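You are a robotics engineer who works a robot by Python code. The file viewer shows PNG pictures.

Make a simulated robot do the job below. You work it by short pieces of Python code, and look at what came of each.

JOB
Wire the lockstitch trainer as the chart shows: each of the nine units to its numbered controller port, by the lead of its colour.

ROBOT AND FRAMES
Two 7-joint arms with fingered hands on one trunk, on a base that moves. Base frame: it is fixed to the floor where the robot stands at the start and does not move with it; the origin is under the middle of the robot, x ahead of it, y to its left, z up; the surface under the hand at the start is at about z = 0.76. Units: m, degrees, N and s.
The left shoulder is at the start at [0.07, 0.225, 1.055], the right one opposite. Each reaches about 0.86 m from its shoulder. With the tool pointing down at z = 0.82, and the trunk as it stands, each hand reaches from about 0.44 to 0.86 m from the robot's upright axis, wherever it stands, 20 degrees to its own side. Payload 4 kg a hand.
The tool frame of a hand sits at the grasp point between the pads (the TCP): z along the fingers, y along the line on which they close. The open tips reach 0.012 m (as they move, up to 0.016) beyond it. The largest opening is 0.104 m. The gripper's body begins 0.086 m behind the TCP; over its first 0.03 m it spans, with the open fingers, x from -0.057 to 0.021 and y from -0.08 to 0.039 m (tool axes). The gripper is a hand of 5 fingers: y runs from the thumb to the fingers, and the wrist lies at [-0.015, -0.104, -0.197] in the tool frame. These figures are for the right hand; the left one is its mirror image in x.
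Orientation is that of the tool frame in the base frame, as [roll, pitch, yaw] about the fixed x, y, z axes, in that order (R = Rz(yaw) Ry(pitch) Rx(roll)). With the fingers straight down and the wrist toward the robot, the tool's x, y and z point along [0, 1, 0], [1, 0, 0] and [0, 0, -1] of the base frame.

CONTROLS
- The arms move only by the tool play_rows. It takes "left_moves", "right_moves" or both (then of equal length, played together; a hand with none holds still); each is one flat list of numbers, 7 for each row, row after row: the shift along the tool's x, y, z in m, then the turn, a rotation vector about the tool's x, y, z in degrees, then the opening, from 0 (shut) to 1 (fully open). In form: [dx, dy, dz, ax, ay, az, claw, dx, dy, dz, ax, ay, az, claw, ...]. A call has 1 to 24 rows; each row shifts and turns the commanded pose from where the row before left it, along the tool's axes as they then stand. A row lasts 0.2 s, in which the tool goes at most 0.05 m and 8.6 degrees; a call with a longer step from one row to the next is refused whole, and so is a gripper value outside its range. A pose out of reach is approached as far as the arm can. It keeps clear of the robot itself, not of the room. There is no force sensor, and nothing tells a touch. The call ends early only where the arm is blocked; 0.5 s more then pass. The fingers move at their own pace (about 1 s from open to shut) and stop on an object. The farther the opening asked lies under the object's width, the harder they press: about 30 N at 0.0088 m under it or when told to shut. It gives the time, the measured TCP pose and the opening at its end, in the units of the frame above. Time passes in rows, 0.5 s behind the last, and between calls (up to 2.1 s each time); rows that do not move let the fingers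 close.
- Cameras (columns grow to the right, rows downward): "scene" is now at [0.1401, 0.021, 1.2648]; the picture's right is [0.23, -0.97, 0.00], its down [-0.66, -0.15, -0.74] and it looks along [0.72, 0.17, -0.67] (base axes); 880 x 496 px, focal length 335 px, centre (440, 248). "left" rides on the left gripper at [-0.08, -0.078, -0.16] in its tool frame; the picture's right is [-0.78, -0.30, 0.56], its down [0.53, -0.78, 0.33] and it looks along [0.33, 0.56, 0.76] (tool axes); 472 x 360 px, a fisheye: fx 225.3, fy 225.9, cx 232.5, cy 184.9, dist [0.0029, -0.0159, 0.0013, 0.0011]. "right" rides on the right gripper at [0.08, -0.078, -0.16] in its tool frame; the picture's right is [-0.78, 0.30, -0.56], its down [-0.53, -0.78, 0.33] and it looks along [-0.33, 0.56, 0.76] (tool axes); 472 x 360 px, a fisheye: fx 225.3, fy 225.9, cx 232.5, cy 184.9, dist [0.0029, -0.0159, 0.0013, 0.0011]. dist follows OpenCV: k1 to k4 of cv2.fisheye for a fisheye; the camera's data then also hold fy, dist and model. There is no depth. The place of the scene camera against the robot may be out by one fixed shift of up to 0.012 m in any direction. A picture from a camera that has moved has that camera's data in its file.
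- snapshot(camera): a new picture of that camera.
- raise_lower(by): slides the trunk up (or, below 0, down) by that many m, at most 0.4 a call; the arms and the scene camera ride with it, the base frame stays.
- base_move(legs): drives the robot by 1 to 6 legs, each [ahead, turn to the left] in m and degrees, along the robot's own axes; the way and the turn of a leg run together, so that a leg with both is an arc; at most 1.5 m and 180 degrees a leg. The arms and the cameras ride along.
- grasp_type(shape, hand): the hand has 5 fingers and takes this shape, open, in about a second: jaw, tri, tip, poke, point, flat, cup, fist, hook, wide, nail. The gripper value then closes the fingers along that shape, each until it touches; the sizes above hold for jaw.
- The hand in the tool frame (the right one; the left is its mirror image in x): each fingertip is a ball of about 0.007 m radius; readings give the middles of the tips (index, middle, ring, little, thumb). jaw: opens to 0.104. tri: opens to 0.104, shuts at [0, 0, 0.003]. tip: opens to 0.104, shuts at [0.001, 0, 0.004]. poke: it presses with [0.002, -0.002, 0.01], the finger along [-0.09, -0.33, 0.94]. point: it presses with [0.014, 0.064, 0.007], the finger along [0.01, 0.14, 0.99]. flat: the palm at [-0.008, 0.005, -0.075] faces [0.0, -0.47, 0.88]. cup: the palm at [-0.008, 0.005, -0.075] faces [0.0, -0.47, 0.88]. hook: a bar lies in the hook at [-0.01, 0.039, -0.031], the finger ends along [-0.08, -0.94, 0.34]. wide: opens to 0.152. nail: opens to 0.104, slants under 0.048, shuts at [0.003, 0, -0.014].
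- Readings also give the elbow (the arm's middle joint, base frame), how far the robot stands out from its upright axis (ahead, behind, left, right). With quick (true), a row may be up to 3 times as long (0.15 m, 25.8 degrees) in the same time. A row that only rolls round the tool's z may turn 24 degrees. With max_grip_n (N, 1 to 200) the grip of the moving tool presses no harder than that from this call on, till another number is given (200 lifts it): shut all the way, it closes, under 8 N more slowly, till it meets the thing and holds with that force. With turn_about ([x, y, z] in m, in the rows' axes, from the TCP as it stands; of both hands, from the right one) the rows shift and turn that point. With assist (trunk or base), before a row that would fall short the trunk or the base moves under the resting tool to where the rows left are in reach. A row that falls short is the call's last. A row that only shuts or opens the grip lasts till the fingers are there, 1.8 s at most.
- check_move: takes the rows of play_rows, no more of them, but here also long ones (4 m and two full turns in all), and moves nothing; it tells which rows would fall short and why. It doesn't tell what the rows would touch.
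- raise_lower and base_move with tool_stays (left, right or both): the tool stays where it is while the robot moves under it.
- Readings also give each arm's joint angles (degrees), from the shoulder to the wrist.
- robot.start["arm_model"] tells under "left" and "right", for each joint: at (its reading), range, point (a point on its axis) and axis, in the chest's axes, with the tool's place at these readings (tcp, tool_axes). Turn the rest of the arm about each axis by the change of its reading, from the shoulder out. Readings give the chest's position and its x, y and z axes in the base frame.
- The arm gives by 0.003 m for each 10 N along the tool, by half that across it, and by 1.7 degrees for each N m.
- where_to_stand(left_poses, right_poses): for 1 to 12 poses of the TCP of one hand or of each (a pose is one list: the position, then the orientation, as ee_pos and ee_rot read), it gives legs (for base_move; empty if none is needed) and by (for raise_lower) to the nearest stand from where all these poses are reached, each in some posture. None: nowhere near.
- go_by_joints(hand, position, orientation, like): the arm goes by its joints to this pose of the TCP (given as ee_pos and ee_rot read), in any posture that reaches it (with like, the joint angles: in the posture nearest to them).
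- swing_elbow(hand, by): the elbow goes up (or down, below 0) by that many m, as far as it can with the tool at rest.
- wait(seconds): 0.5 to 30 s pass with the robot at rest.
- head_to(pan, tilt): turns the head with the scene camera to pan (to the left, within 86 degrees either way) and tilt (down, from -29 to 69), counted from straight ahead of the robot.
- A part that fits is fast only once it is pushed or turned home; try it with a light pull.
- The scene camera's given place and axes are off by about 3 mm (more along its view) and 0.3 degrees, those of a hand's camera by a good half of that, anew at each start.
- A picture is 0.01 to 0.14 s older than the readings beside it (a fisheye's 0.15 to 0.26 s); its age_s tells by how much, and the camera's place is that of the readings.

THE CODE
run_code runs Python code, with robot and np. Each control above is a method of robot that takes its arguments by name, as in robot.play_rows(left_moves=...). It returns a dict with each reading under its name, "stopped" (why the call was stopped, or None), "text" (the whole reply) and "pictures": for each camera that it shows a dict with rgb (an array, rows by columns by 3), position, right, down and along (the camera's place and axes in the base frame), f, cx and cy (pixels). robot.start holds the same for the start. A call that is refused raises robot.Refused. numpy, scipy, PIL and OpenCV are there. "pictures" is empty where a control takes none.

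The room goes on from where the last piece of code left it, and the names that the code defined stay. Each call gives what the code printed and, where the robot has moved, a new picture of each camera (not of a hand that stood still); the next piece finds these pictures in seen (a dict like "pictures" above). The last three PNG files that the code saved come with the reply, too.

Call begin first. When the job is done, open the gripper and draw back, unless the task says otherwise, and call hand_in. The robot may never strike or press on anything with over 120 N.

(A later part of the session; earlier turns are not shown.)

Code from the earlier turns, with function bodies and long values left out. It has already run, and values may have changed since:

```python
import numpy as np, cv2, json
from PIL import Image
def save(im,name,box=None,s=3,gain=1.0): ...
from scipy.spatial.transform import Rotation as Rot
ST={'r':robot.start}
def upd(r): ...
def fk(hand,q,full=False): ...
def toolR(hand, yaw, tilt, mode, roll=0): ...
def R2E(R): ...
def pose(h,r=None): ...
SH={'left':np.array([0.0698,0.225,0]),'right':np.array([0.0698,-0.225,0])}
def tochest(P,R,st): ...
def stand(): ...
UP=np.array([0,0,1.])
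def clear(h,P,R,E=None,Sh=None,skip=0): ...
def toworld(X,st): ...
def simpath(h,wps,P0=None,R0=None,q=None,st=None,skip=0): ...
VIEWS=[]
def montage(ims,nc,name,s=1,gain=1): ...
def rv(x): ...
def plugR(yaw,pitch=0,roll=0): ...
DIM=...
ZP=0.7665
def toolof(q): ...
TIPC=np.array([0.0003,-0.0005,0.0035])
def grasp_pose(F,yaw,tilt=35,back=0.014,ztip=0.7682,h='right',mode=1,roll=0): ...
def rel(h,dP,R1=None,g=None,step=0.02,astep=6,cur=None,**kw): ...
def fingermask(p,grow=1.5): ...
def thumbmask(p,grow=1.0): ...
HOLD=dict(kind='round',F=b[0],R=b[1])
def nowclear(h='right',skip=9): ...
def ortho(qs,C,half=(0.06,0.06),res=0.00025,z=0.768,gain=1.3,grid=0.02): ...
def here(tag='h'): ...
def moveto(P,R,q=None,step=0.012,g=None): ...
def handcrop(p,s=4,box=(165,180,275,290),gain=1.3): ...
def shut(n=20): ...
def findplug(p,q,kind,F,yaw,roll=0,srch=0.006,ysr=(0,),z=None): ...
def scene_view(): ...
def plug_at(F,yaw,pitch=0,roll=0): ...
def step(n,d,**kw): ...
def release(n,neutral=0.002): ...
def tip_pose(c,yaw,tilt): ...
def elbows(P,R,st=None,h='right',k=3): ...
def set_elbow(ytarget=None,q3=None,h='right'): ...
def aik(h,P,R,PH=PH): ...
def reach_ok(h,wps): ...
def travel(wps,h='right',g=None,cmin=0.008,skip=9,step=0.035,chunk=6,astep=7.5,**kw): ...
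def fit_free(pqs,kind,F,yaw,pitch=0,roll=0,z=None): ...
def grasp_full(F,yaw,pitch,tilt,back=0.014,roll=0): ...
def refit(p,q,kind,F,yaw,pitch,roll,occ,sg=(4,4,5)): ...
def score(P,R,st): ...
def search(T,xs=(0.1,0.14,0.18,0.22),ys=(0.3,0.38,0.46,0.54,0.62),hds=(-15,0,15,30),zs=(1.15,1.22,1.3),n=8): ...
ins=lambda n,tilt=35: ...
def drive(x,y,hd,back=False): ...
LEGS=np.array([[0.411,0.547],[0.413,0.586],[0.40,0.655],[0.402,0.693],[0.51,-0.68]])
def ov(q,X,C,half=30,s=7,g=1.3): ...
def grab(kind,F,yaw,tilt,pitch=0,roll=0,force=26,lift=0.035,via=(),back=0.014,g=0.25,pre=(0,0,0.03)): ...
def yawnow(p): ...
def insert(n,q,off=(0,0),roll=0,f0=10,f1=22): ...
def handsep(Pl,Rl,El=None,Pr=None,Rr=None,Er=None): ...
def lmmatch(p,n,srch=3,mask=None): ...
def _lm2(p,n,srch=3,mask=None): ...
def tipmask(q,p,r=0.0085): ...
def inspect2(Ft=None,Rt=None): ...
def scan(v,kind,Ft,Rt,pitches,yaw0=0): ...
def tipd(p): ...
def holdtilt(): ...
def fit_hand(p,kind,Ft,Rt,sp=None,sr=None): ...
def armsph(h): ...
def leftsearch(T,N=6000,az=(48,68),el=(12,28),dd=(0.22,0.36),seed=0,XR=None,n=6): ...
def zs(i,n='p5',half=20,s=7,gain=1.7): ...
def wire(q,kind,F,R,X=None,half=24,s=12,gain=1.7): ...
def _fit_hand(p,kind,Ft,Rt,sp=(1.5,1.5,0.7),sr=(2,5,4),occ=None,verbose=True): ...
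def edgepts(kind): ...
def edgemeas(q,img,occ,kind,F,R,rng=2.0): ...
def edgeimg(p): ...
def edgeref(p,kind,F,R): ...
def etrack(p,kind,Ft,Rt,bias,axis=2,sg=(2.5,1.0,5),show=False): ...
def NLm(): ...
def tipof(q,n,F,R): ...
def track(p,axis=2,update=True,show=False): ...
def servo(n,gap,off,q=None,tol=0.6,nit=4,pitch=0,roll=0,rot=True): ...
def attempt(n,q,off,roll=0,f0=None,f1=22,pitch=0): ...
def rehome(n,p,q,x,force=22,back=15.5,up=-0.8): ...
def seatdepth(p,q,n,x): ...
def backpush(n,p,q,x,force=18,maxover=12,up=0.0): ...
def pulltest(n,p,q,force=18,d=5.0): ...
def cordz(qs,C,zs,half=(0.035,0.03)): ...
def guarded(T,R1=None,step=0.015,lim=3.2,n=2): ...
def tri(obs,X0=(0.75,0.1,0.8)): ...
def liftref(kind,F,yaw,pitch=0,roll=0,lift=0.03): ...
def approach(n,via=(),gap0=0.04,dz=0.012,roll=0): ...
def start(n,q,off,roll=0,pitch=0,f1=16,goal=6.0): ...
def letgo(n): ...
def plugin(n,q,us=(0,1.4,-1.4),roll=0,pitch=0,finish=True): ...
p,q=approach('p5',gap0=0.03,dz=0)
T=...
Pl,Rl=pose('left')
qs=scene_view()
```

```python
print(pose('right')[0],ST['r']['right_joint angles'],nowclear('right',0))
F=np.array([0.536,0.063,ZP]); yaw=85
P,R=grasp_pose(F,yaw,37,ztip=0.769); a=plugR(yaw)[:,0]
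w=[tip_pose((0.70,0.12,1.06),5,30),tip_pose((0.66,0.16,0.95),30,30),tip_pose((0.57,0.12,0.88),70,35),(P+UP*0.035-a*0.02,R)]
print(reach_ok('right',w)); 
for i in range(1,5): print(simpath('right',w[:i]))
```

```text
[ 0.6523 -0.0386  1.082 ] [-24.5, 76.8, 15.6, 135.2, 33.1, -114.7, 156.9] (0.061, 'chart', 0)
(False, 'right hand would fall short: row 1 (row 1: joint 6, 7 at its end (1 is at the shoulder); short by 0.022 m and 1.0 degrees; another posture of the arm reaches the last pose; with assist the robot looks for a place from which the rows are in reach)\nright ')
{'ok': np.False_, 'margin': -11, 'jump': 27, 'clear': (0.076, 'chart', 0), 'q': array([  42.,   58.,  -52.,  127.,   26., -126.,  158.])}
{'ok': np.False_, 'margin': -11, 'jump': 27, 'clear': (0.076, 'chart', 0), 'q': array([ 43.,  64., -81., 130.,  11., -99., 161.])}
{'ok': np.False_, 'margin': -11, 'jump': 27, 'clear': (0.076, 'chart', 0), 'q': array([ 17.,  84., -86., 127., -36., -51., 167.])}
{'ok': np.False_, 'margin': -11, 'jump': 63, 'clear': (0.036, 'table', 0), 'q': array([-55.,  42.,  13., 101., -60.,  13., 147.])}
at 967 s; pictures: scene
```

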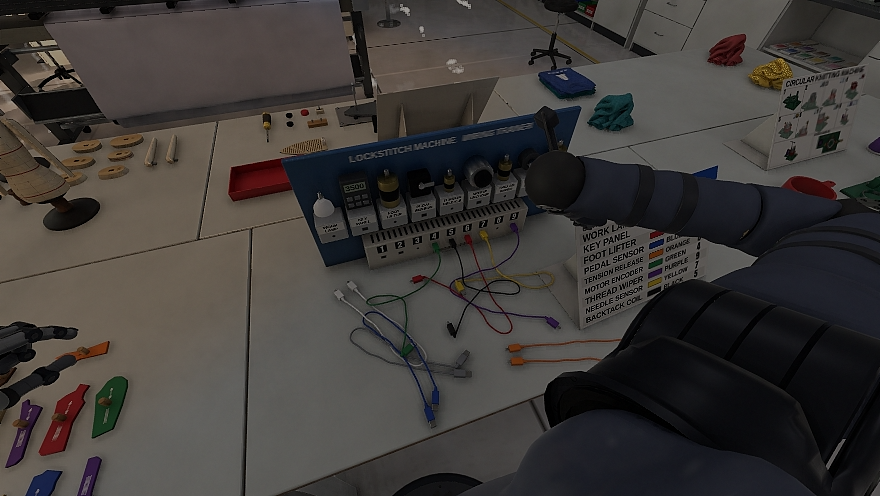

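```python
def jplan(P,R,q3=15,h='right'):
    st=stand(); Q,M,El,W=aik(h,*tochest(P,R,st)); q=np.array(ST['r'][h+'_joint angles'])
    ok=(M[:,0]>10)&(Q[:,0,1]>-15); i=np.argmin(np.where(ok,np.abs(Q[:,0,2]-q3)+0.3*np.abs(Q[:,0,0]+10),1e9)); qt=Q[i,0]; cm=(9,)
    for s in np.linspace(0,1,21):
        o=fk(h,q+(qt-q)*s); Pw=toworld(o[0],st); Rw=rv(np.radians([0,0,st[2]]))@o[1]; cm=min(cm,clear(h,Pw,Rw),key=lambda a:a[0])
    print(np.round(qt),cm,np.round(Pw-P,3),round(np.degrees(Rot.from_matrix(Rw@R.T).magnitude()),1)); return qt,cm
P1,R1=tip_pose((0.70,0.10,1.04),15,30); qt,cm=jplan(P1,R1,30)
```

```text
[ 11. -12.  19. 131. -43. -93.  64.] (0.055, 'chart', 0) [0. 0. 0.] 0.0
at 967 s; pictures: none, as the robot has not moved
```

```python
def jgo(P,R,q3=15,h='right',cmin=0.03):
    qt,cm=jplan(P,R,q3,h)
    if cm[0]<cmin: raise RuntimeError('joint path')
    r=upd(robot.go_by_joints(hand=h,position=P.tolist(),orientation=R2E(R).tolist(),like=qt.tolist())); print(' now',np.round(r[h+'_joint angles']),r[h+'_elbow'],r['stopped'])
P1,R1=tip_pose((0.72,0.12,1.09),15,30); jgo(P1,R1,30)
w=[tip_pose((0.68,0.14,0.95),30,30),tip_pose((0.57,0.10,0.88),70,35),(P+UP*0.035-a*0.02,R)]
print(reach_ok('right',w)); 
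for i in range(1,4): print(simpath('right',w[:i]))
```

```text
[  21.  -11.   15.  129.  -48. -101.   61.] (0.057, 'chart', 0) [0. 0. 0.] 0.0
 now [  55.   66.  -62.  128.   33. -115.  152.] [0.5072, -0.11, 1.2353] None
(False, 'right hand would fall short: row 3 (row 3: joint 7 at its end (1 is at the shoulder); short by 0.105 m and 14.0 degrees; another posture of the arm reaches the last pose; with assist the robot looks for a place from which the rows are in reach)\nright ')
{'ok': np.True_, 'margin': 6, 'jump': 8, 'clear': (0.136, 'units', 0), 'q': array([ 53.,  67., -92., 127.,  14., -93., 163.])}
{'ok': np.True_, 'margin': 1, 'jump': 22, 'clear': (0.112, 'table', 0), 'q': array([  4.,  86., -73., 125., -40., -49., 171.])}
{'ok': np.False_, 'margin': -8, 'jump': 54, 'clear': (0.036, 'table', 0), 'q': array([-54.,  42.,  13., 101., -60.,  12., 147.])}
at 970 s; pictures: scene, right
```

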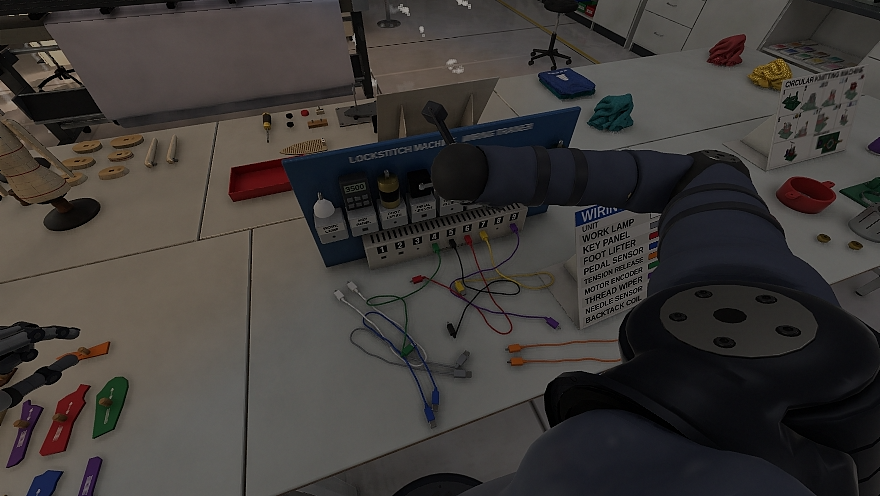

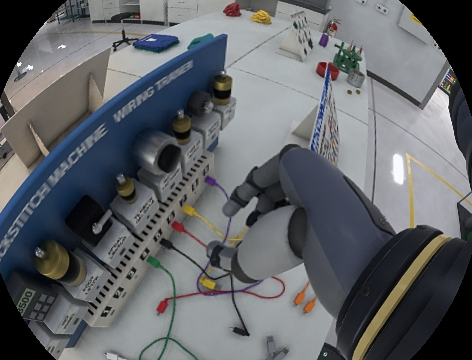

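```python
travel([tip_pose((0.68,0.13,0.97),30,30)])
P1,R1=tip_pose((0.60,0.08,0.92),65,35)
Q,M,El,W=aik('right',*tochest(P1,R1,stand())); print([ (np.round(Q[i,0]).astype(int).tolist(),round(M[i,0])) for i in range(0,len(Q),2) if M[i,0]>0])
def jplan(P,R,like,h='right'):
    st=stand(); Q,M,El,W=aik(h,*tochest(P,R,st)); q=np.array(ST['r'][h+'_joint angles'])
    i=np.argmin(np.where(M[:,0]>8,np.linalg.norm(Q[:,0]-like,axis=1),1e9)); qt=Q[i,0]; cm=(9,)
    for s in np.linspace(0,1,21):
        o=fk(h,q+(qt-q)*s,True); Pw=toworld(o[0],st); Rw=rv(np.radians([0,0,st[2]]))@o[1]; cm=min(cm,clear(h,Pw,Rw,toworld(o[2][3],st),toworld(SH[h],st)),key=lambda a:a[0])
    print(np.round(qt),cm); return qt,cm
jplan(P1,R1,[-45,45,13,110,-40,-20,147])
```

```text
travel err [-3.5 -2.2  1.2] q [41, 70, -75, 131, 14, -95, 157] clear (0.165, 'chart', 9)
[([84, 1, 144, 129, -15, -97, -98], 3), ([79, -4, 140, 129, -11, -99, -90], 7), ([74, -9, 136, 129, -7, -100, -83], 11), ([69, -14, 131, 129, -3, -100, -76], 9), ([63, -18, 125, 129, 2, -101, -68], 5), ([57, -22, 119, 129, 6, -100, -60], 1), ([-3, -22, 61, 129, 32, -79, -5], 1), ([-9, -19, 55, 129, 34, -75, 1], 4), ([-15, -14, 49, 129, 35, -71, 8], 9), ([-20, -9, 45, 129, 35, -67, 14], 14), ([-25, -4, 40, 129, 36, -62, 21], 15), ([-30, 1, 36, 129, 35, -58, 28], 15), ([-34, 7, 33, 129, 34, -54, 35], 15), ([-37, 13, 29, 129, 32, -50, 43], 15), ([-41, 19, 27, 129, 29, -46, 52], 15), ([-44, 26, 24, 129, 26, -43, 61], 15), ([-47, 32, 22, 129, 21, -40, 71], 15), ([-50, 39, 19, 129, 15, -37, 83], 15), ([-53, 45, 18, 129, 8, -36, 95], 13), ([-56, 52, 16, 129, 1, -35, 108], 10), ([-59, 59, 15, 129, -7, -36, 121], 7), ([-63, 66, 14, 129, -14, -37, 133], 3)]
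[-58.  55.  15. 129.  -3. -35. 114.] (0.102, 'chart', 9)
at 971 s; pictures: scene, right
```

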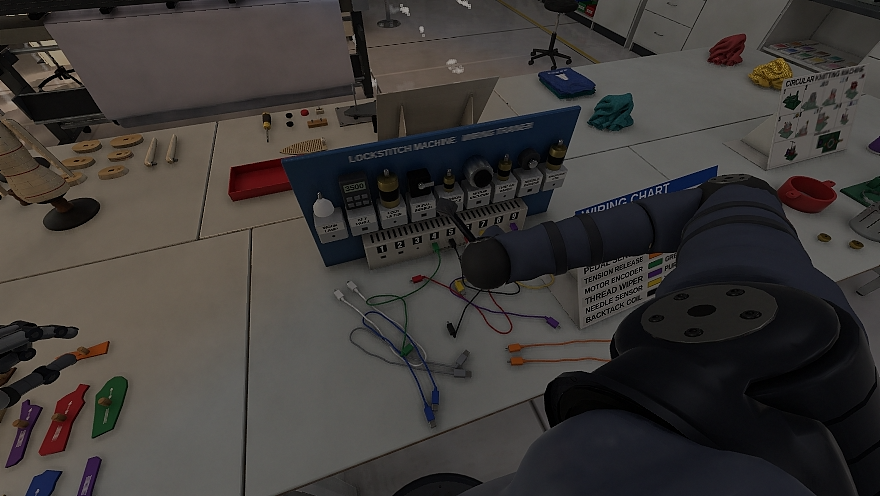

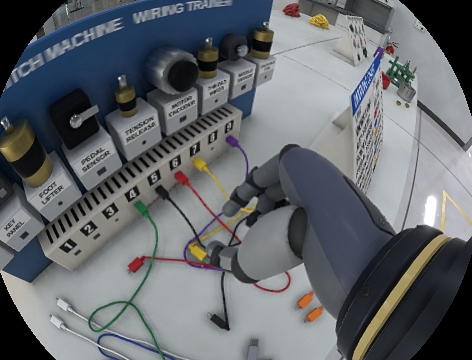

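```python
jgo(P1,R1,[-50,39,19,129,15,-37,83])
travel([(P+UP*0.035-a*0.025,R)],g=0.2); p,q=here('hov')
Image.fromarray(ortho([q],(0.53,0.06),(0.07,0.08),0.0002)).save('b.png')
```

```text
[-50.  39.  19. 129.  15. -37.  83.] (0.102, 'chart', 9)
 now [-49.  37.  20. 129.  17. -38.  79.] [0.1792, -0.1327, 1.1278] None
 travel err [-2.1 -1.8 -2. ] q [-58, 54, 5, 101, 25, 8, 71] clear (0.048, 'chart', 9)
at 977 s; pictures: scene, right, b.png
```

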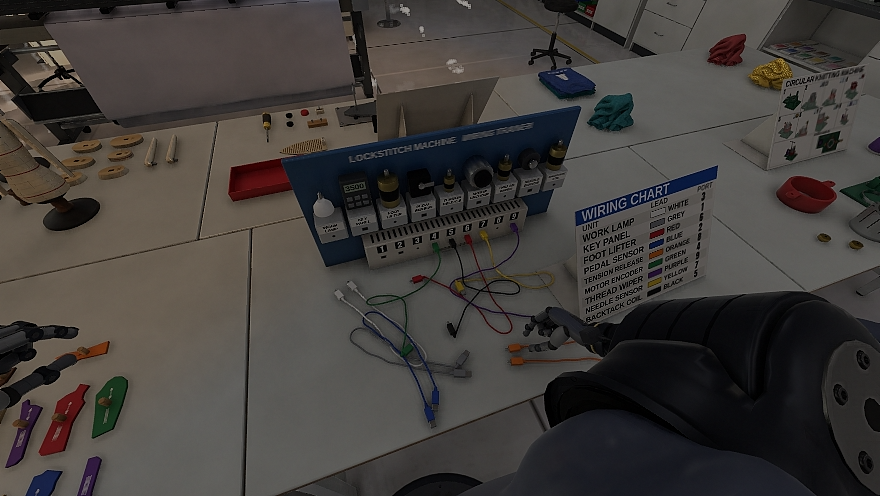

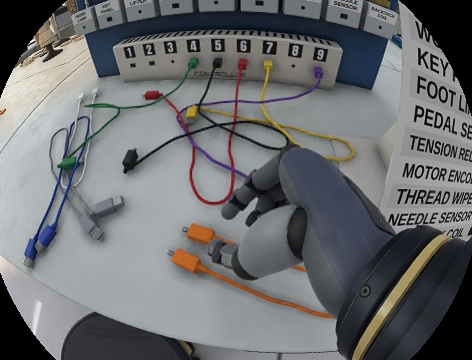

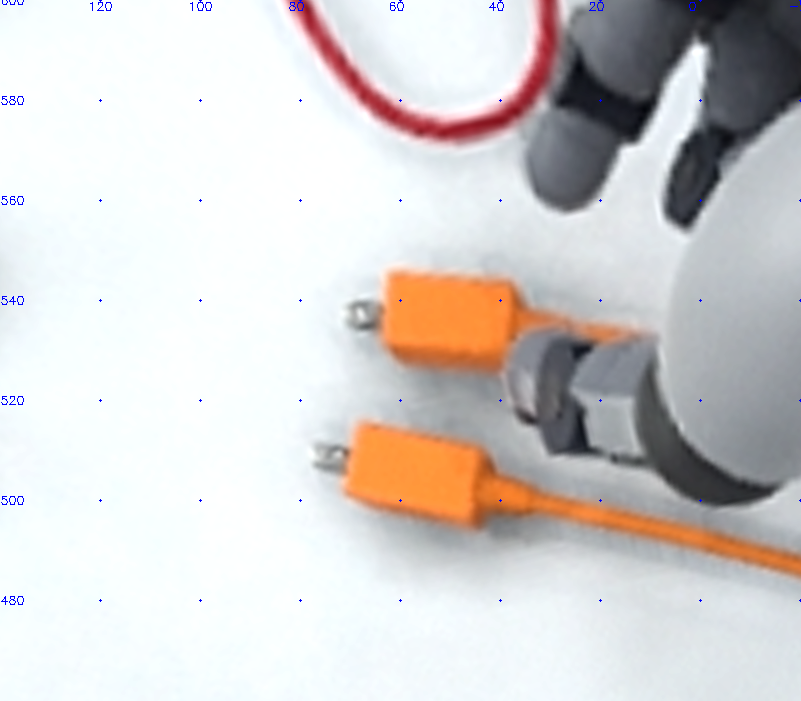

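```python
def grab(kind,F,yaw,tilt,pitch=0,roll=0,force=12,lift=0.03,via=(),back=0.0145,g=0.25,pre=(0,0,0.03),side=0.0,dark=False,zmin=0.7685):
    HOLD['dark']=dark; HOLD['f0']=force; hr=roll-90*round(roll/90)
    def gp(F,yaw):
        Rp=plugR(yaw,pitch,hr); R=Rp@toolR('right',0,tilt,1); c=np.array(F)+Rp@[-back,side,0.001]; c[2]=max(c[2],zmin); return c-R@TIPC,R
    P,R=gp(F,yaw)
    travel(list(via)+[(P+np.array(pre),R),(P+UP*0.016,R)],step=0.025,chunk=4,g=g); p,q=here()
    cur=toolof(q); e=P-cur[0]
    if np.linalg.norm(e[:2])>0.0015: rel('right',np.r_[e[:2],0],R,cur=cur); p,q=here()
    moveto(P,R,q,0.007); p,q=here('down')
    F,yaw,im0=refit(p,q,kind,F,yaw,pitch,roll,fingermask(p)); P,R=gp(F,yaw)
    e=P-toolof(q)[0]; print(' off',np.round(-e*1000,1))
    if np.linalg.norm(e[:2])>0.0015 or abs(e[2])>0.001 or abs(Rot.from_matrix(R@toolof(q)[1].T).magnitude())>0.05:
        moveto(P,R,q); p,q=here('down'); print(' off',np.round((toolof(q)[0]-P)*1000,1))
    Image.fromarray(im0).save('b.png')
    if toolof(q)[0][2]-P[2]>0.0028: print('HIGH'); montage([handcrop(p,5)],1,'a.png'); return None
    shut(force); return liftref(kind,F,yaw,pitch,roll,lift)
F,yaw,im=findplug(p,q,'round',(0.5375,0.063),86,srch=0.003)
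r_=grab('round',F,yaw,37,g=0.19,side=-0.0015)
```

```text
plug [537.2  62.3  85. ] sd [0.09 0.1  0.24] rms 1.34
 travel err [0.5 0.8 1.5] q [-50, 52, -1, 99, 24, 6, 69] clear (0.046, 'table', 9)
 refit [536.5  61.6  86. ] rms 2.27
 off [0.8 0.1 0.9]
 shut w 0.0094 tips [0.0007 0.0117 0.004 ] [-0.0001 -0.0142  0.0026]
 refit [538.2  61.2  84.8] rms 2.16
 tips rel. plug [[-13.4, -13.1, 2.5], [-14.9, 12.8, 3.1]]
 in hand d [ 0.4 -0.2 -0.1  0.1  0.1 -0.2] sd [0.1 0.1 0.1 0.5 0.3 0.3] rms 2.82
 hold F [10.2 -1.1 14.3] tilt 36.9 bias [-0.7 -1.  -0.9 -0.   0.6] {'slip': [0.0, -0.0], 'pitchup': np.float64(0.0), 'yaw': np.float64(0.2), 'rms': 0.16, 'n': 27, 'skew': 1.5}
at 984 s; pictures: scene, right, b.png, a.png
```

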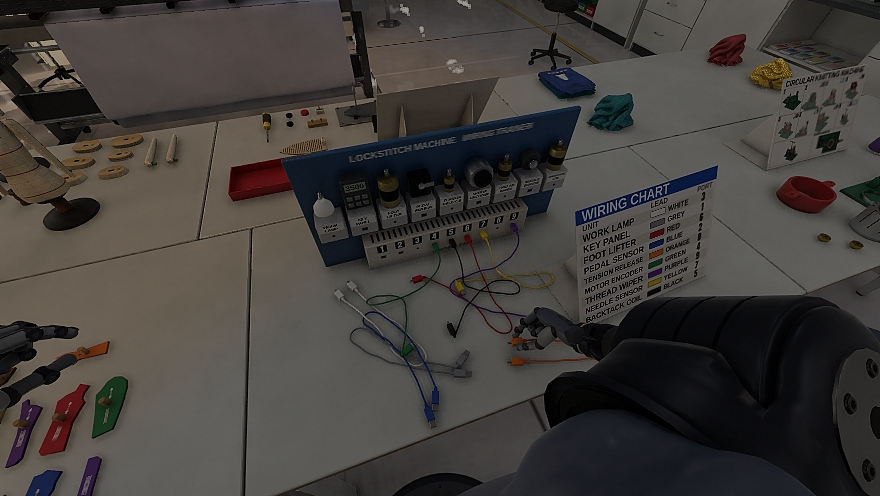

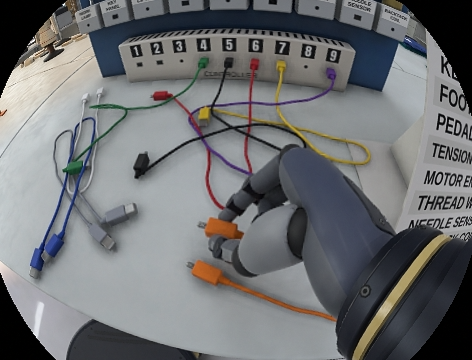

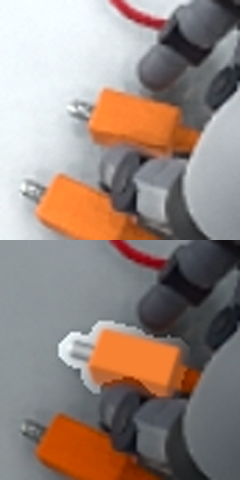

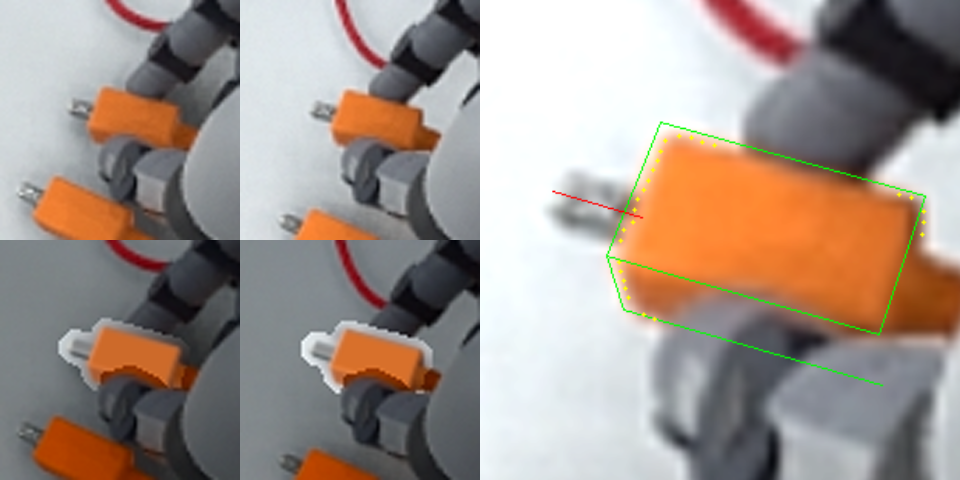

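```python
def edgerefine(p):
    kind=HOLD['kind']; F,R,x,rms,nw,im=etrack(p,kind,HOLD['Fr'],HOLD['Rr'],np.full(5,-0.35),sg=(1.5,0.6,1.0),show=True); print(' edge refine',np.round(x,1),round(rms,2))
    HOLD.update(F=F,R=R,Fr=F,Rr=R,bias=edgeref(p,kind,F,R)); print(' bias',np.round(HOLD['bias'],1)); return im
im=edgerefine(VIEWS[-1]); Image.fromarray(cv2.resize(im,(480,480))).save('b.png')
w=[plug_at((0.555,0.11,0.87),80),plug_at((0.62,0.13,0.93),55),plug_at((0.70,0.06,0.92),20),plug_at((0.77,0.0,0.87),5)]
travel(w,step=0.025); p,q=here('mid'); print(track(p,update=False)[2])
qs=scene_view(); save(qs['rgb'],'a.png',(380,190,680,400),4,1.6)
```

```text
edge refine [-0.6  0.3  0.1] 0.21
 bias [-0.4 -0.3 -0.5 -0.3 -0. ]
 travel err [-0.3  0.9  0.9] q [-3, 12, 15, 100, -29, -71, 109] clear (0.06, 'chart', 10)
{'slip': [0.6, -0.4], 'pitchup': np.float64(-0.0), 'yaw': np.float64(-2.9), 'rms': 0.44, 'n': 27, 'skew': 1.2}
 loc sc n 23 shift [-1.2 -0.4  0. ] [0.04 0.01 0.03] sd [1.11 1.29 0.96] res 0.05
at 990 s; pictures: scene, right, b.png, a.png
```

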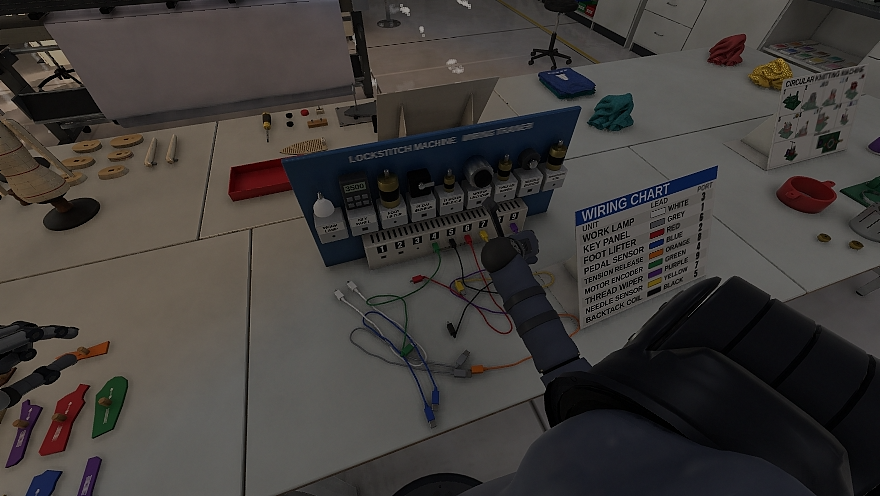

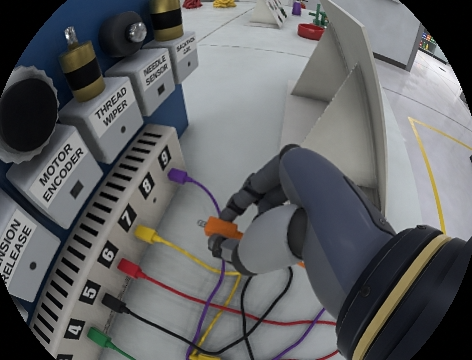

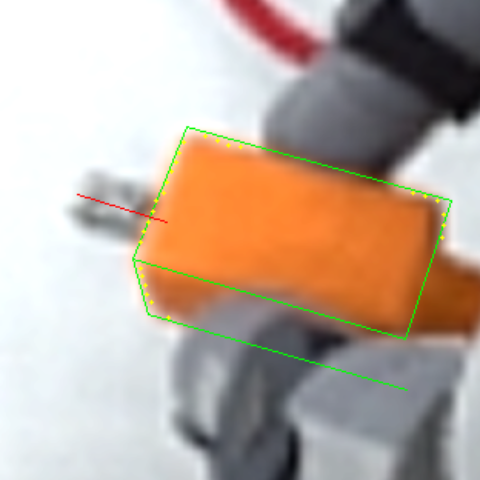

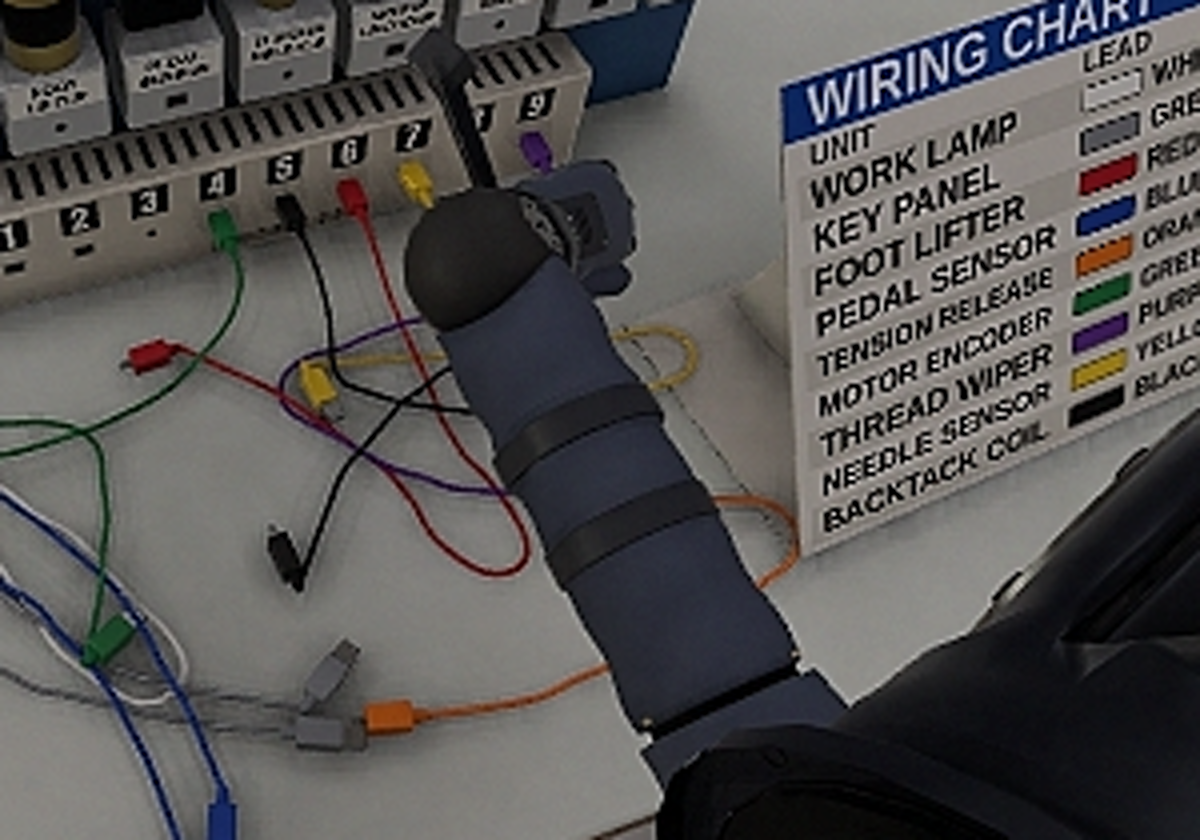

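```python
p,q=approach('p8',gap0=0.04,dz=0.02)
def pitchscan(p,pts=(-8,-4,0,4,8,12,16)):
    kind=HOLD['kind']; piv=np.array([-0.014,0,0.002]); o=[]
    for pt in pts:
        R=HOLD['Rr']@rv(np.radians([0,-pt,0])); F=HOLD['Fr']+HOLD['Rr']@piv-R@piv
        F,R,x,rms,nw,_=etrack(p,kind,F,R,HOLD['bias'],sg=(2.5,1,20)); o.append('%d: yaw %.1f rms %.2f'%(pt,x[2],rms))
    print(' | '.join(o))
pitchscan(p)
```

```text
travel err [-0.8  1.1  0.1] q [10, 17, 15, 71, -31, -56, 116] clear (0.054, 'units', 13)
{'slip': [-0.1, -0.3], 'pitchup': np.float64(-0.0), 'yaw': np.float64(1.5), 'rms': 0.13, 'n': 27, 'skew': 1.0}
 tip in/left/up [-16.1   1.    0.6] yaw/pitch/roll [ 1.9 -0.1  0.1]
-8: yaw -2.1 rms 0.43 | -4: yaw -0.2 rms 0.21 | 0: yaw 1.6 rms 0.13 | 4: yaw 3.0 rms 0.15 | 8: yaw 4.9 rms 0.22 | 12: yaw 6.8 rms 0.32 | 16: yaw 8.5 rms 0.42
at 993 s; pictures: scene, right, a.png
```

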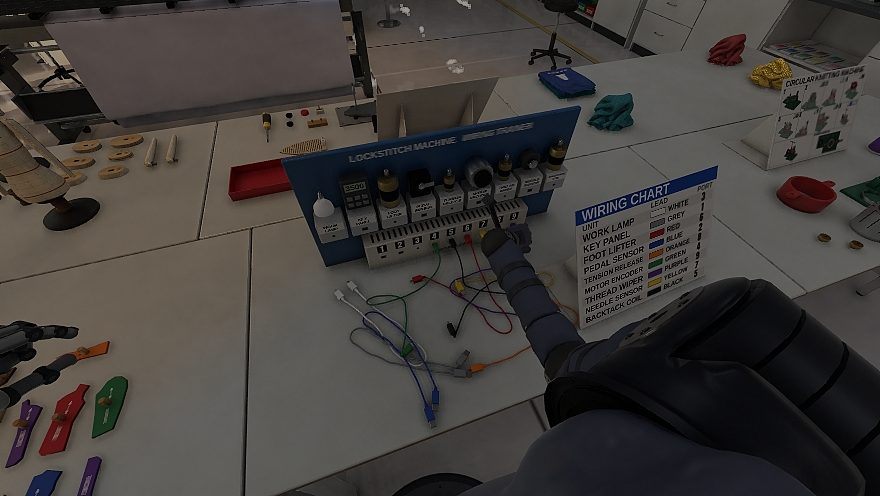

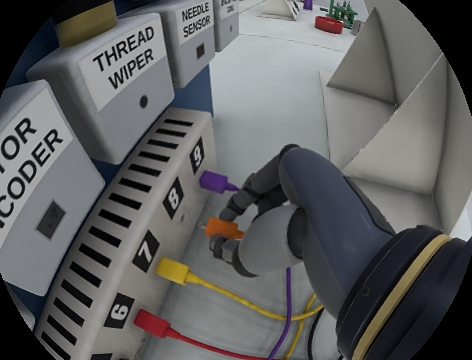

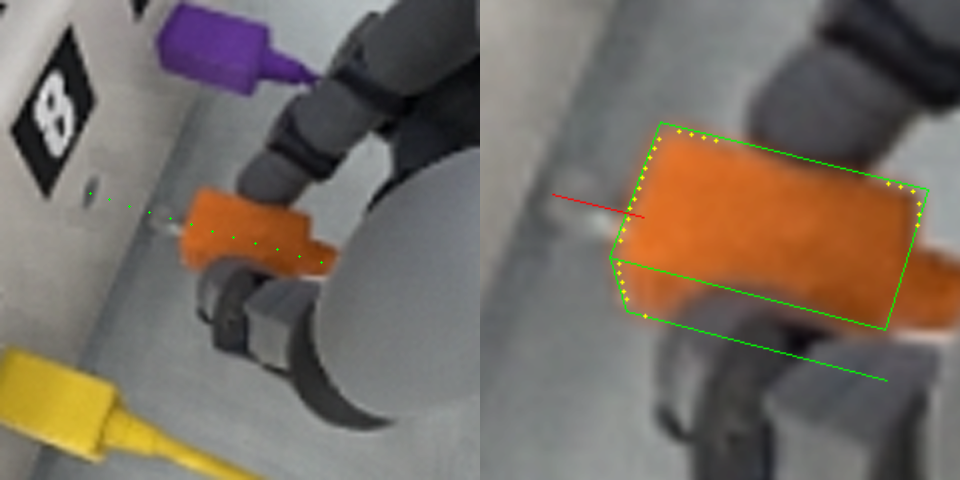

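```python
r_=plugin('p8',q,us=((-0.3,-0.2),(-0.9,-1.5),(0.3,1.3)))
```

```text
try (-0.3, -0.2)
  servo tip [-3.9 -1.7 -0.4] ang 0.5 {'slip': [0.4, -0.4], 'pitchup': np.float64(-0.0), 'yaw': np.float64(0.2), 'rms': 0.3, 'n': 28, 'skew': 1.2}
  servo tip [-2.2 -0.2 -0.6] ang 0.2 {'slip': [0.3, -0.4], 'pitchup': np.float64(-0.0), 'yaw': np.float64(-0.2), 'rms': 0.41, 'n': 27, 'skew': 1.4}
  in -0:-1.3/-1.3(-0.6,-0.9)y-0 2:0.5/0.3(-0.6,-0.5)y-1 4:2.6/1.4(-0.0,0.7)y1 6:2.9/1.7(-0.1,0.6)y2 8:4.4/2.8(-0.3,-0.0)y2 10:5.7/4.0(-0.5,-0.3)y1 13:6.9/4.7(-0.4,-0.2)y3 16:7.8/5.1(-0.7,-0.4)y4 {'slip': [-2.3, -1.5], 'pitchup': np.float64(-0.0), 'yaw': np.float64(3.6), 'rms': 0.17, 'n': 24, 'skew': 0.7}
 free in socket [-3.9 -0.1  0.   0.3]
 shut w 0.0002 tips [0.0025 0.0049 0.0041] [ 0.0003 -0.0083  0.0032]
  cmd -35.4 hand [-37.3  -1.6  -0.4] plug [-3.5 -0.4  0.   2. ] tips [ 1.4 14.2  2.2]
  cmd -33.2 hand [-37.   -2.   -1.1] plug [-3.6 -0.5  0.   2.5] tips [ 1.  14.7  2.5]
  cmd -31.0 hand [-35.9  -2.   -1.5] plug [-3.6 -0.5  0.   2.7] tips [ 2.1 14.5  1.4]
  cmd -28.8 hand [-34.5  -1.8  -1.9] plug [-2.6 -0.4  0.   2.9] tips [ 3.2 15.4  3. ]
  cmd -26.6 hand [-32.3  -2.7  -1.6] plug [-0.8 -0.6  0.   4.8] tips [ 2.7 14.7  2.3]
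  cmd -24.4 hand [-31.2  -2.8  -1.9] plug [-0.3 -0.6  0.   4.9] tips [ 3.8 13.5  2.4]
  cmd -22.2 hand [-30.8  -2.3  -2.2] plug [-0.1 -0.4  0.   4.6] tips [ 3.8 13.5  2.4]
 seated p8 body front in/left/up [ 0.6 -0.5 -0.2] ang [ 3.3 -3.7  5.9] rms 2.16
 shut w 0.0077 tips [0.0011 0.0114 0.0035] [ 0.0004 -0.0122  0.0029]
 pull: before -0.1 under pull -0.4, hand -18.1 (cmd -22.0)
 seated p8 body front in/left/up [-0.4 -0.4 -0.3] ang [0.9 1.5 3.4] rms 1.85
RESULT p8 seated
at 1031 s; pictures: scene, right, c.png, b.png, a.png
```

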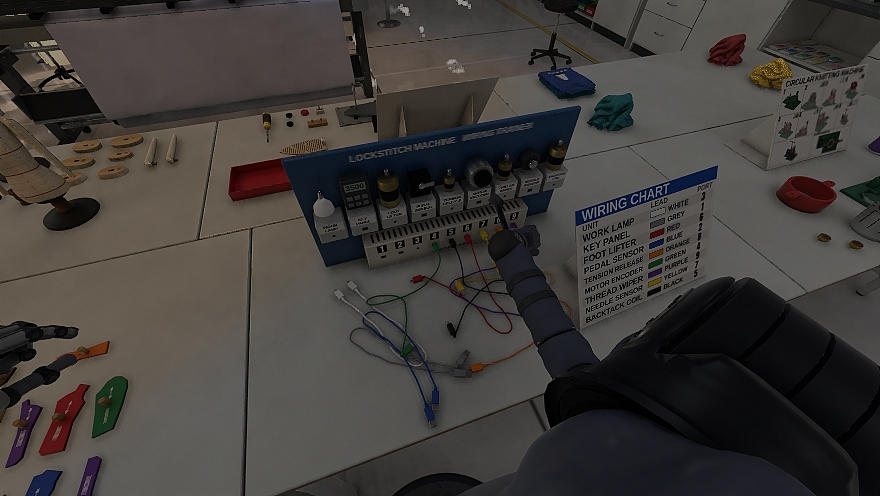

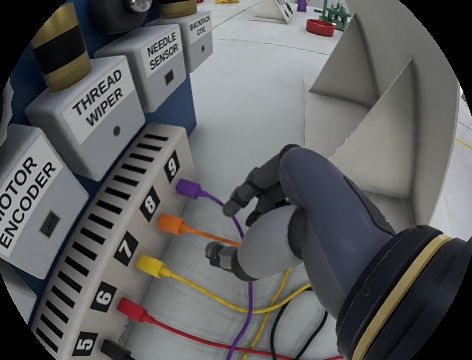

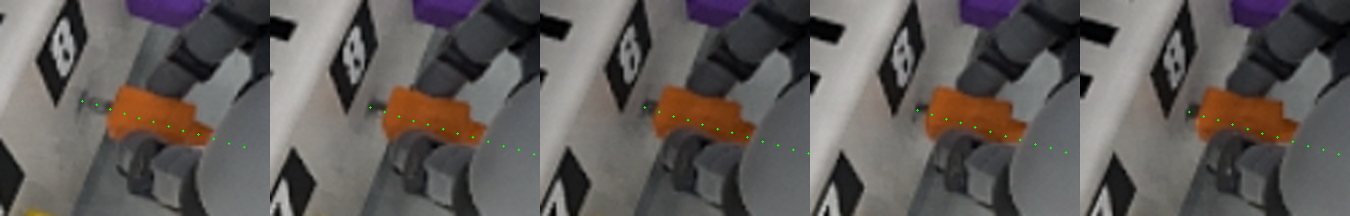

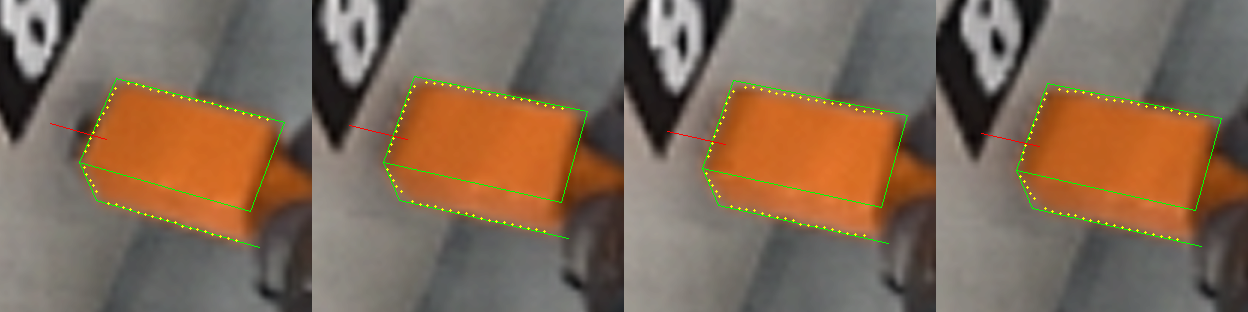

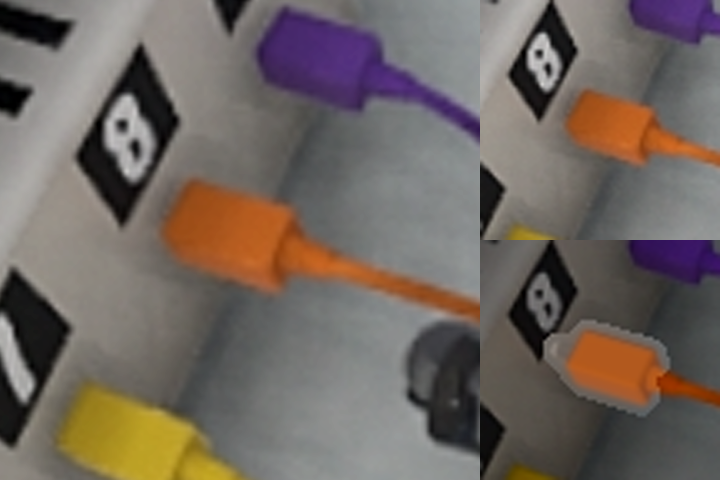

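```python
def liftref(kind,F,yaw,pitch=0,roll=0,lift=0.03):
    p,q=here('closed'); Pt,Rt=toolof(q); occ=fingermask(p) if HOLD.get('dark') else thumbmask(p)
    F1,y1,im1=refit(p,q,kind,F,yaw,pitch,roll,occ,(3,3,3))
    HOLD.update(kind=kind,F=Rt.T@(F1-Pt),R=Rt.T@plugR(y1,pitch,roll)); t=np.array(p['tips']); print(' tips rel. plug',np.round((t[[0,4]]-HOLD['F'])@HOLD['R']*1000,1).tolist())
    rel('right',UP*lift,step=0.009); p,q=here('lift')
    c=_fit_hand(p,kind,HOLD['F'],HOLD['R'],(1.5,1.0,0.12),(0.5,0.3,3)); HOLD.update(F=c[0],R=c[1],Fr=c[0],Rr=c[1]); HOLD['d']=tipd(p)
    im=edgerefine(p); print(' hold F',np.round(HOLD['F']*1000,1),'tilt %.1f'%holdtilt())
    Image.fromarray(np.hstack([im1,c[2],cv2.resize(im,(480,480))])).save('a.png'); return p,q
pulltest.__defaults__=(18,3.8)
def survey(kind,F,yaw,via=(),tilt=35,hy=None,rolls=(0,),g=0.25,h=0.04):
    hy=yaw if hy is None else hy; Rh=plugR(hy); F=np.r_[F[:2],ZP]; c=F-Rh[:,0]*0.05+UP*h
    travel(list(via)+[tip_pose(c+Rh[:,1]*0.035-Rh[:,0]*0.01+UP*0.015,hy,tilt)],g=g); p1,q1=here('s1')
    travel([tip_pose(c-Rh[:,1]*0.005,hy,tilt)]); p,q=here('s2')
    Image.fromarray(np.hstack([ortho([qq],F-plugR(yaw)[:,0]*0.015,(0.055,0.055),0.0002) for qq in (q1,q)])).save('b.png')
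    return [(p1,q1),(p,q)]
pq=survey('round',(0.635,0.181),3,via=[tip_pose((0.74,0.02,0.88),5,35),tip_pose((0.64,0.16,0.87),5,35)])
```

```text
travel err [ 0.2 -1.6  1.3] q [-14, 5, -27, 107, -50, -97, 143] clear (0.086, 'table', 9)
 travel err [ 0.5  0.9 -0.3] q [-15, 10, -23, 106, -47, -92, 145] clear (0.069, 'table', 9)
at 1036 s; pictures: scene, right, b.png
```

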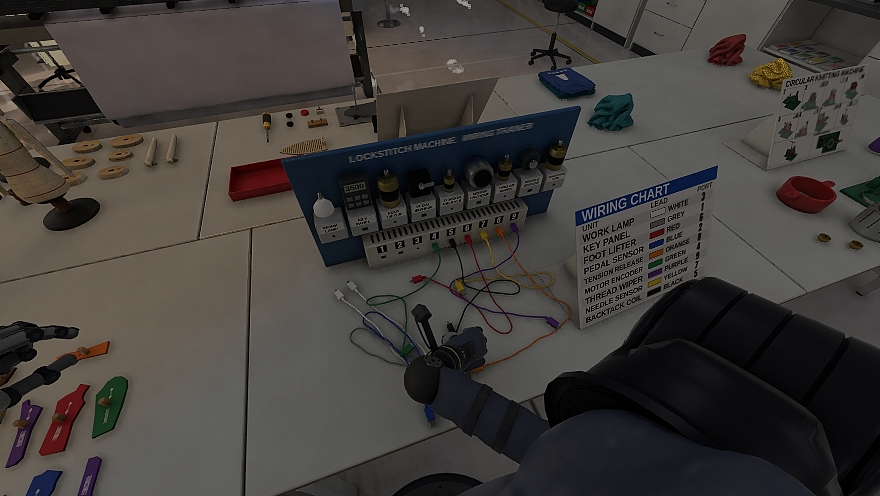

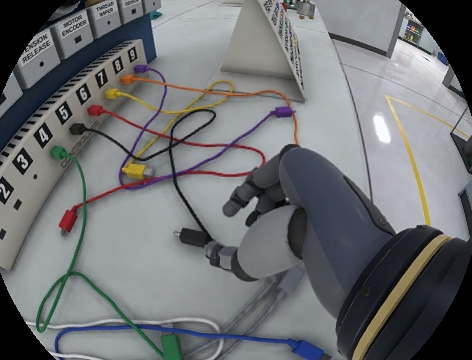

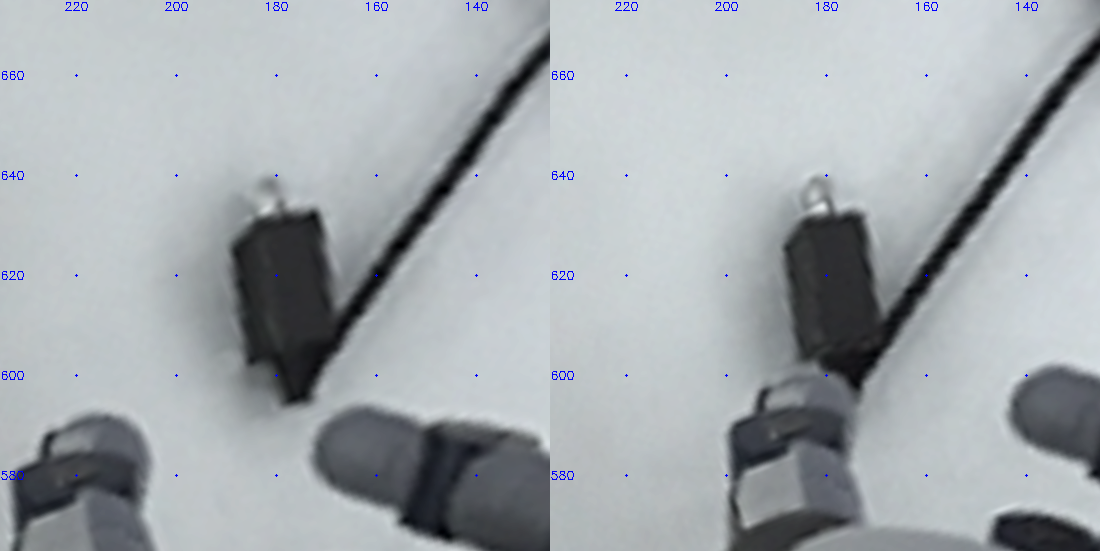

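```python
ims=[]
for rl in (0,90):
    x,im2=fit_free(pq,'round',(0.631,0.181),9,0,rl); ims+=im2
montage(ims,4,'a.png')
```

```text
free fit [628.2 181.9 770.6   9.4   4.1 -15.7] sd [0.2 0.2 0.5 0.6 1.2 0.8] rms 1.81
 free fit [627.3 183.1 774.   10.9   0.9  88.9] sd [0.2 0.2 0.5 0.6 1.1 1. ] rms 1.81
at 1036 s; pictures: a.png
```

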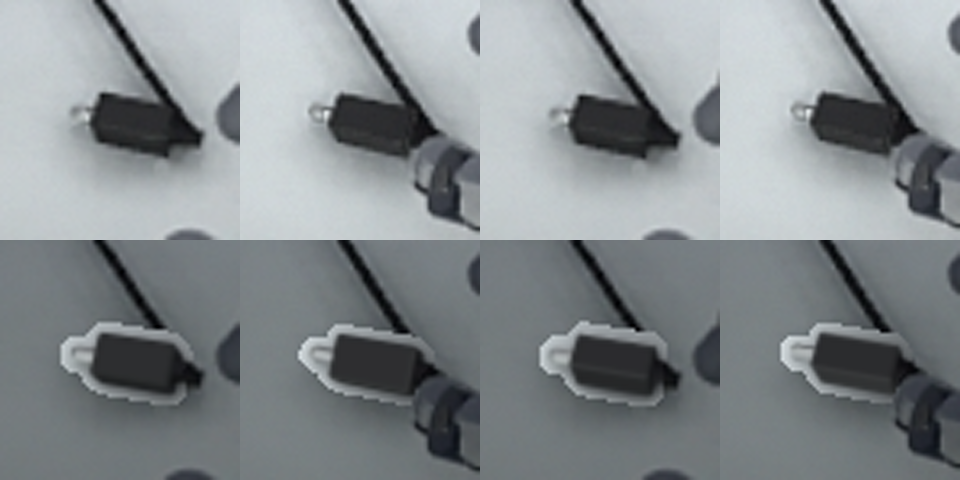

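```python
DIM['side']=DIM['round'].copy(); DIM['side'][1:3]=[12.6,14.5]
p,q=pq[1]; F,yaw,im=findplug(p,q,'side',(0.631,0.181),9,srch=0.003,z=0.7676)
F_,y_,im_=findplug(*pq[0],'side',(0.631,0.181),9,srch=0.003,z=0.7676)
Rp=plugR(yaw); c=F+Rp@[-0.002,0.0008,0]; c[2]=0.769
P,R=tip_pose(c,yaw,35); travel([(P+UP*0.03,R),(P+UP*0.018,R)],g=0.18); p,q=here()
cur=toolof(q); e=P-cur[0]; rel('right',np.r_[e[:2],0],R,cur=cur); p,q=here()
moveto(P,R,q,0.007); p,q=here('down'); i0=handcrop(p,4)
rel('right',-Rp[:,0]*0.011,step=0.004); p,q=here('down'); i1=handcrop(p,4)
montage([i0,i1],2,'a.png')
```

```text
@lru_cache(64)
 plug [629.8 181.2   9.9] sd [0.1  0.08 0.38] rms 1.81
 plug [629.6 180.9  12. ] sd [0.12 0.13 0.52] rms 1.83
 travel err [-1.8 -0.9 -1.2] q [-11, 12, -23, 100, -42, -85, 142] clear (0.049, 'table', 9)
at 1041 s; pictures: scene, right, a.png
```

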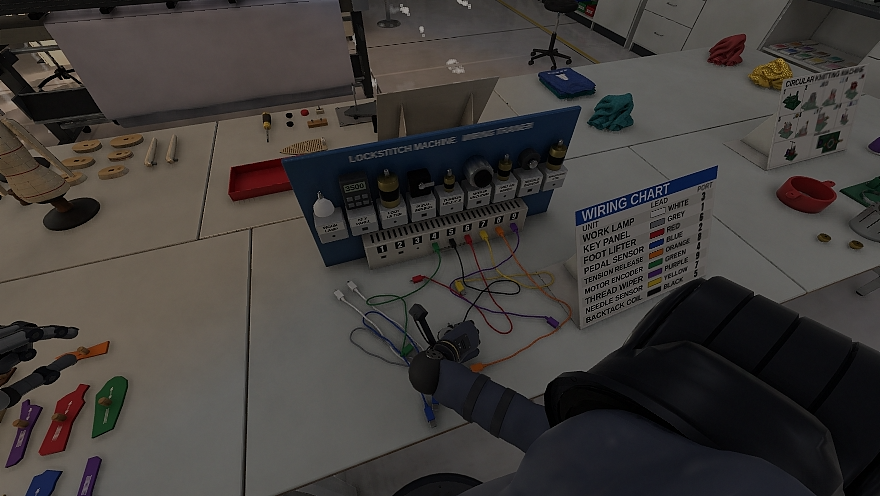

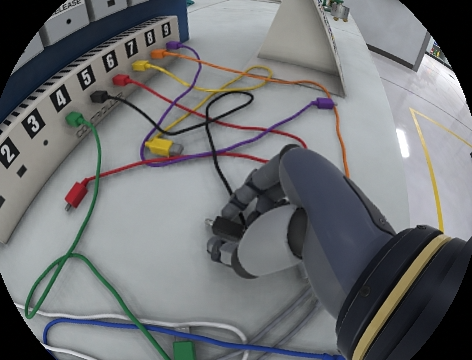

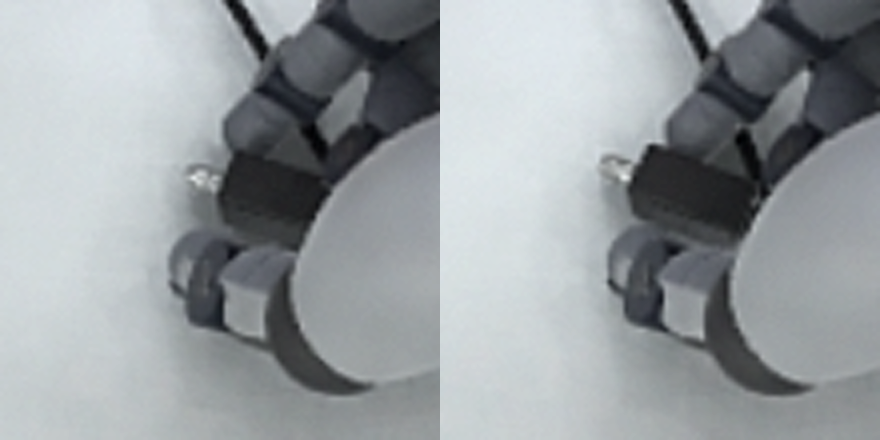

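```python
Pt,Rt=toolof(q); c=Pt+Rt@TIPC; print(c,p['tips'])
ims=[]
for z in (0.7676,0.772):
    x,im2=fit_free([(p,q)],'side',(c+Rp[:,0]*0.008)[:2],yaw-3,0,0,z=z); ims+=im2
    ims.append(cv2.resize(wire(q,'side',x[:3]/1000,plugR(*x[3:]),X=x[:3]/1000-Rp[:,0]*0.008,half=26,s=9),(480,480)))
Image.fromarray(np.hstack(ims)).save('a.png')
```

```text
[0.617  0.1818 0.7697] [[0.0006, 0.0161, 0.0029], [-0.0086, -0.0033, -0.0468], [-0.0251, -0.007, -0.0561], [-0.0351, -0.0083, -0.0622], [0.0014, -0.0168, 0.0026]]
 free fit [625.  181.1 768.4   2.5   2.1   0.3] sd [0.4 0.5 1.2 0.9 1.3 2. ] rms 1.13
 free fit [623.5 183.2 773.7   2.7   2.   -1.2] sd [0.4 0.5 1.  0.8 1.3 2. ] rms 1.12
at 1041 s; pictures: a.png
```

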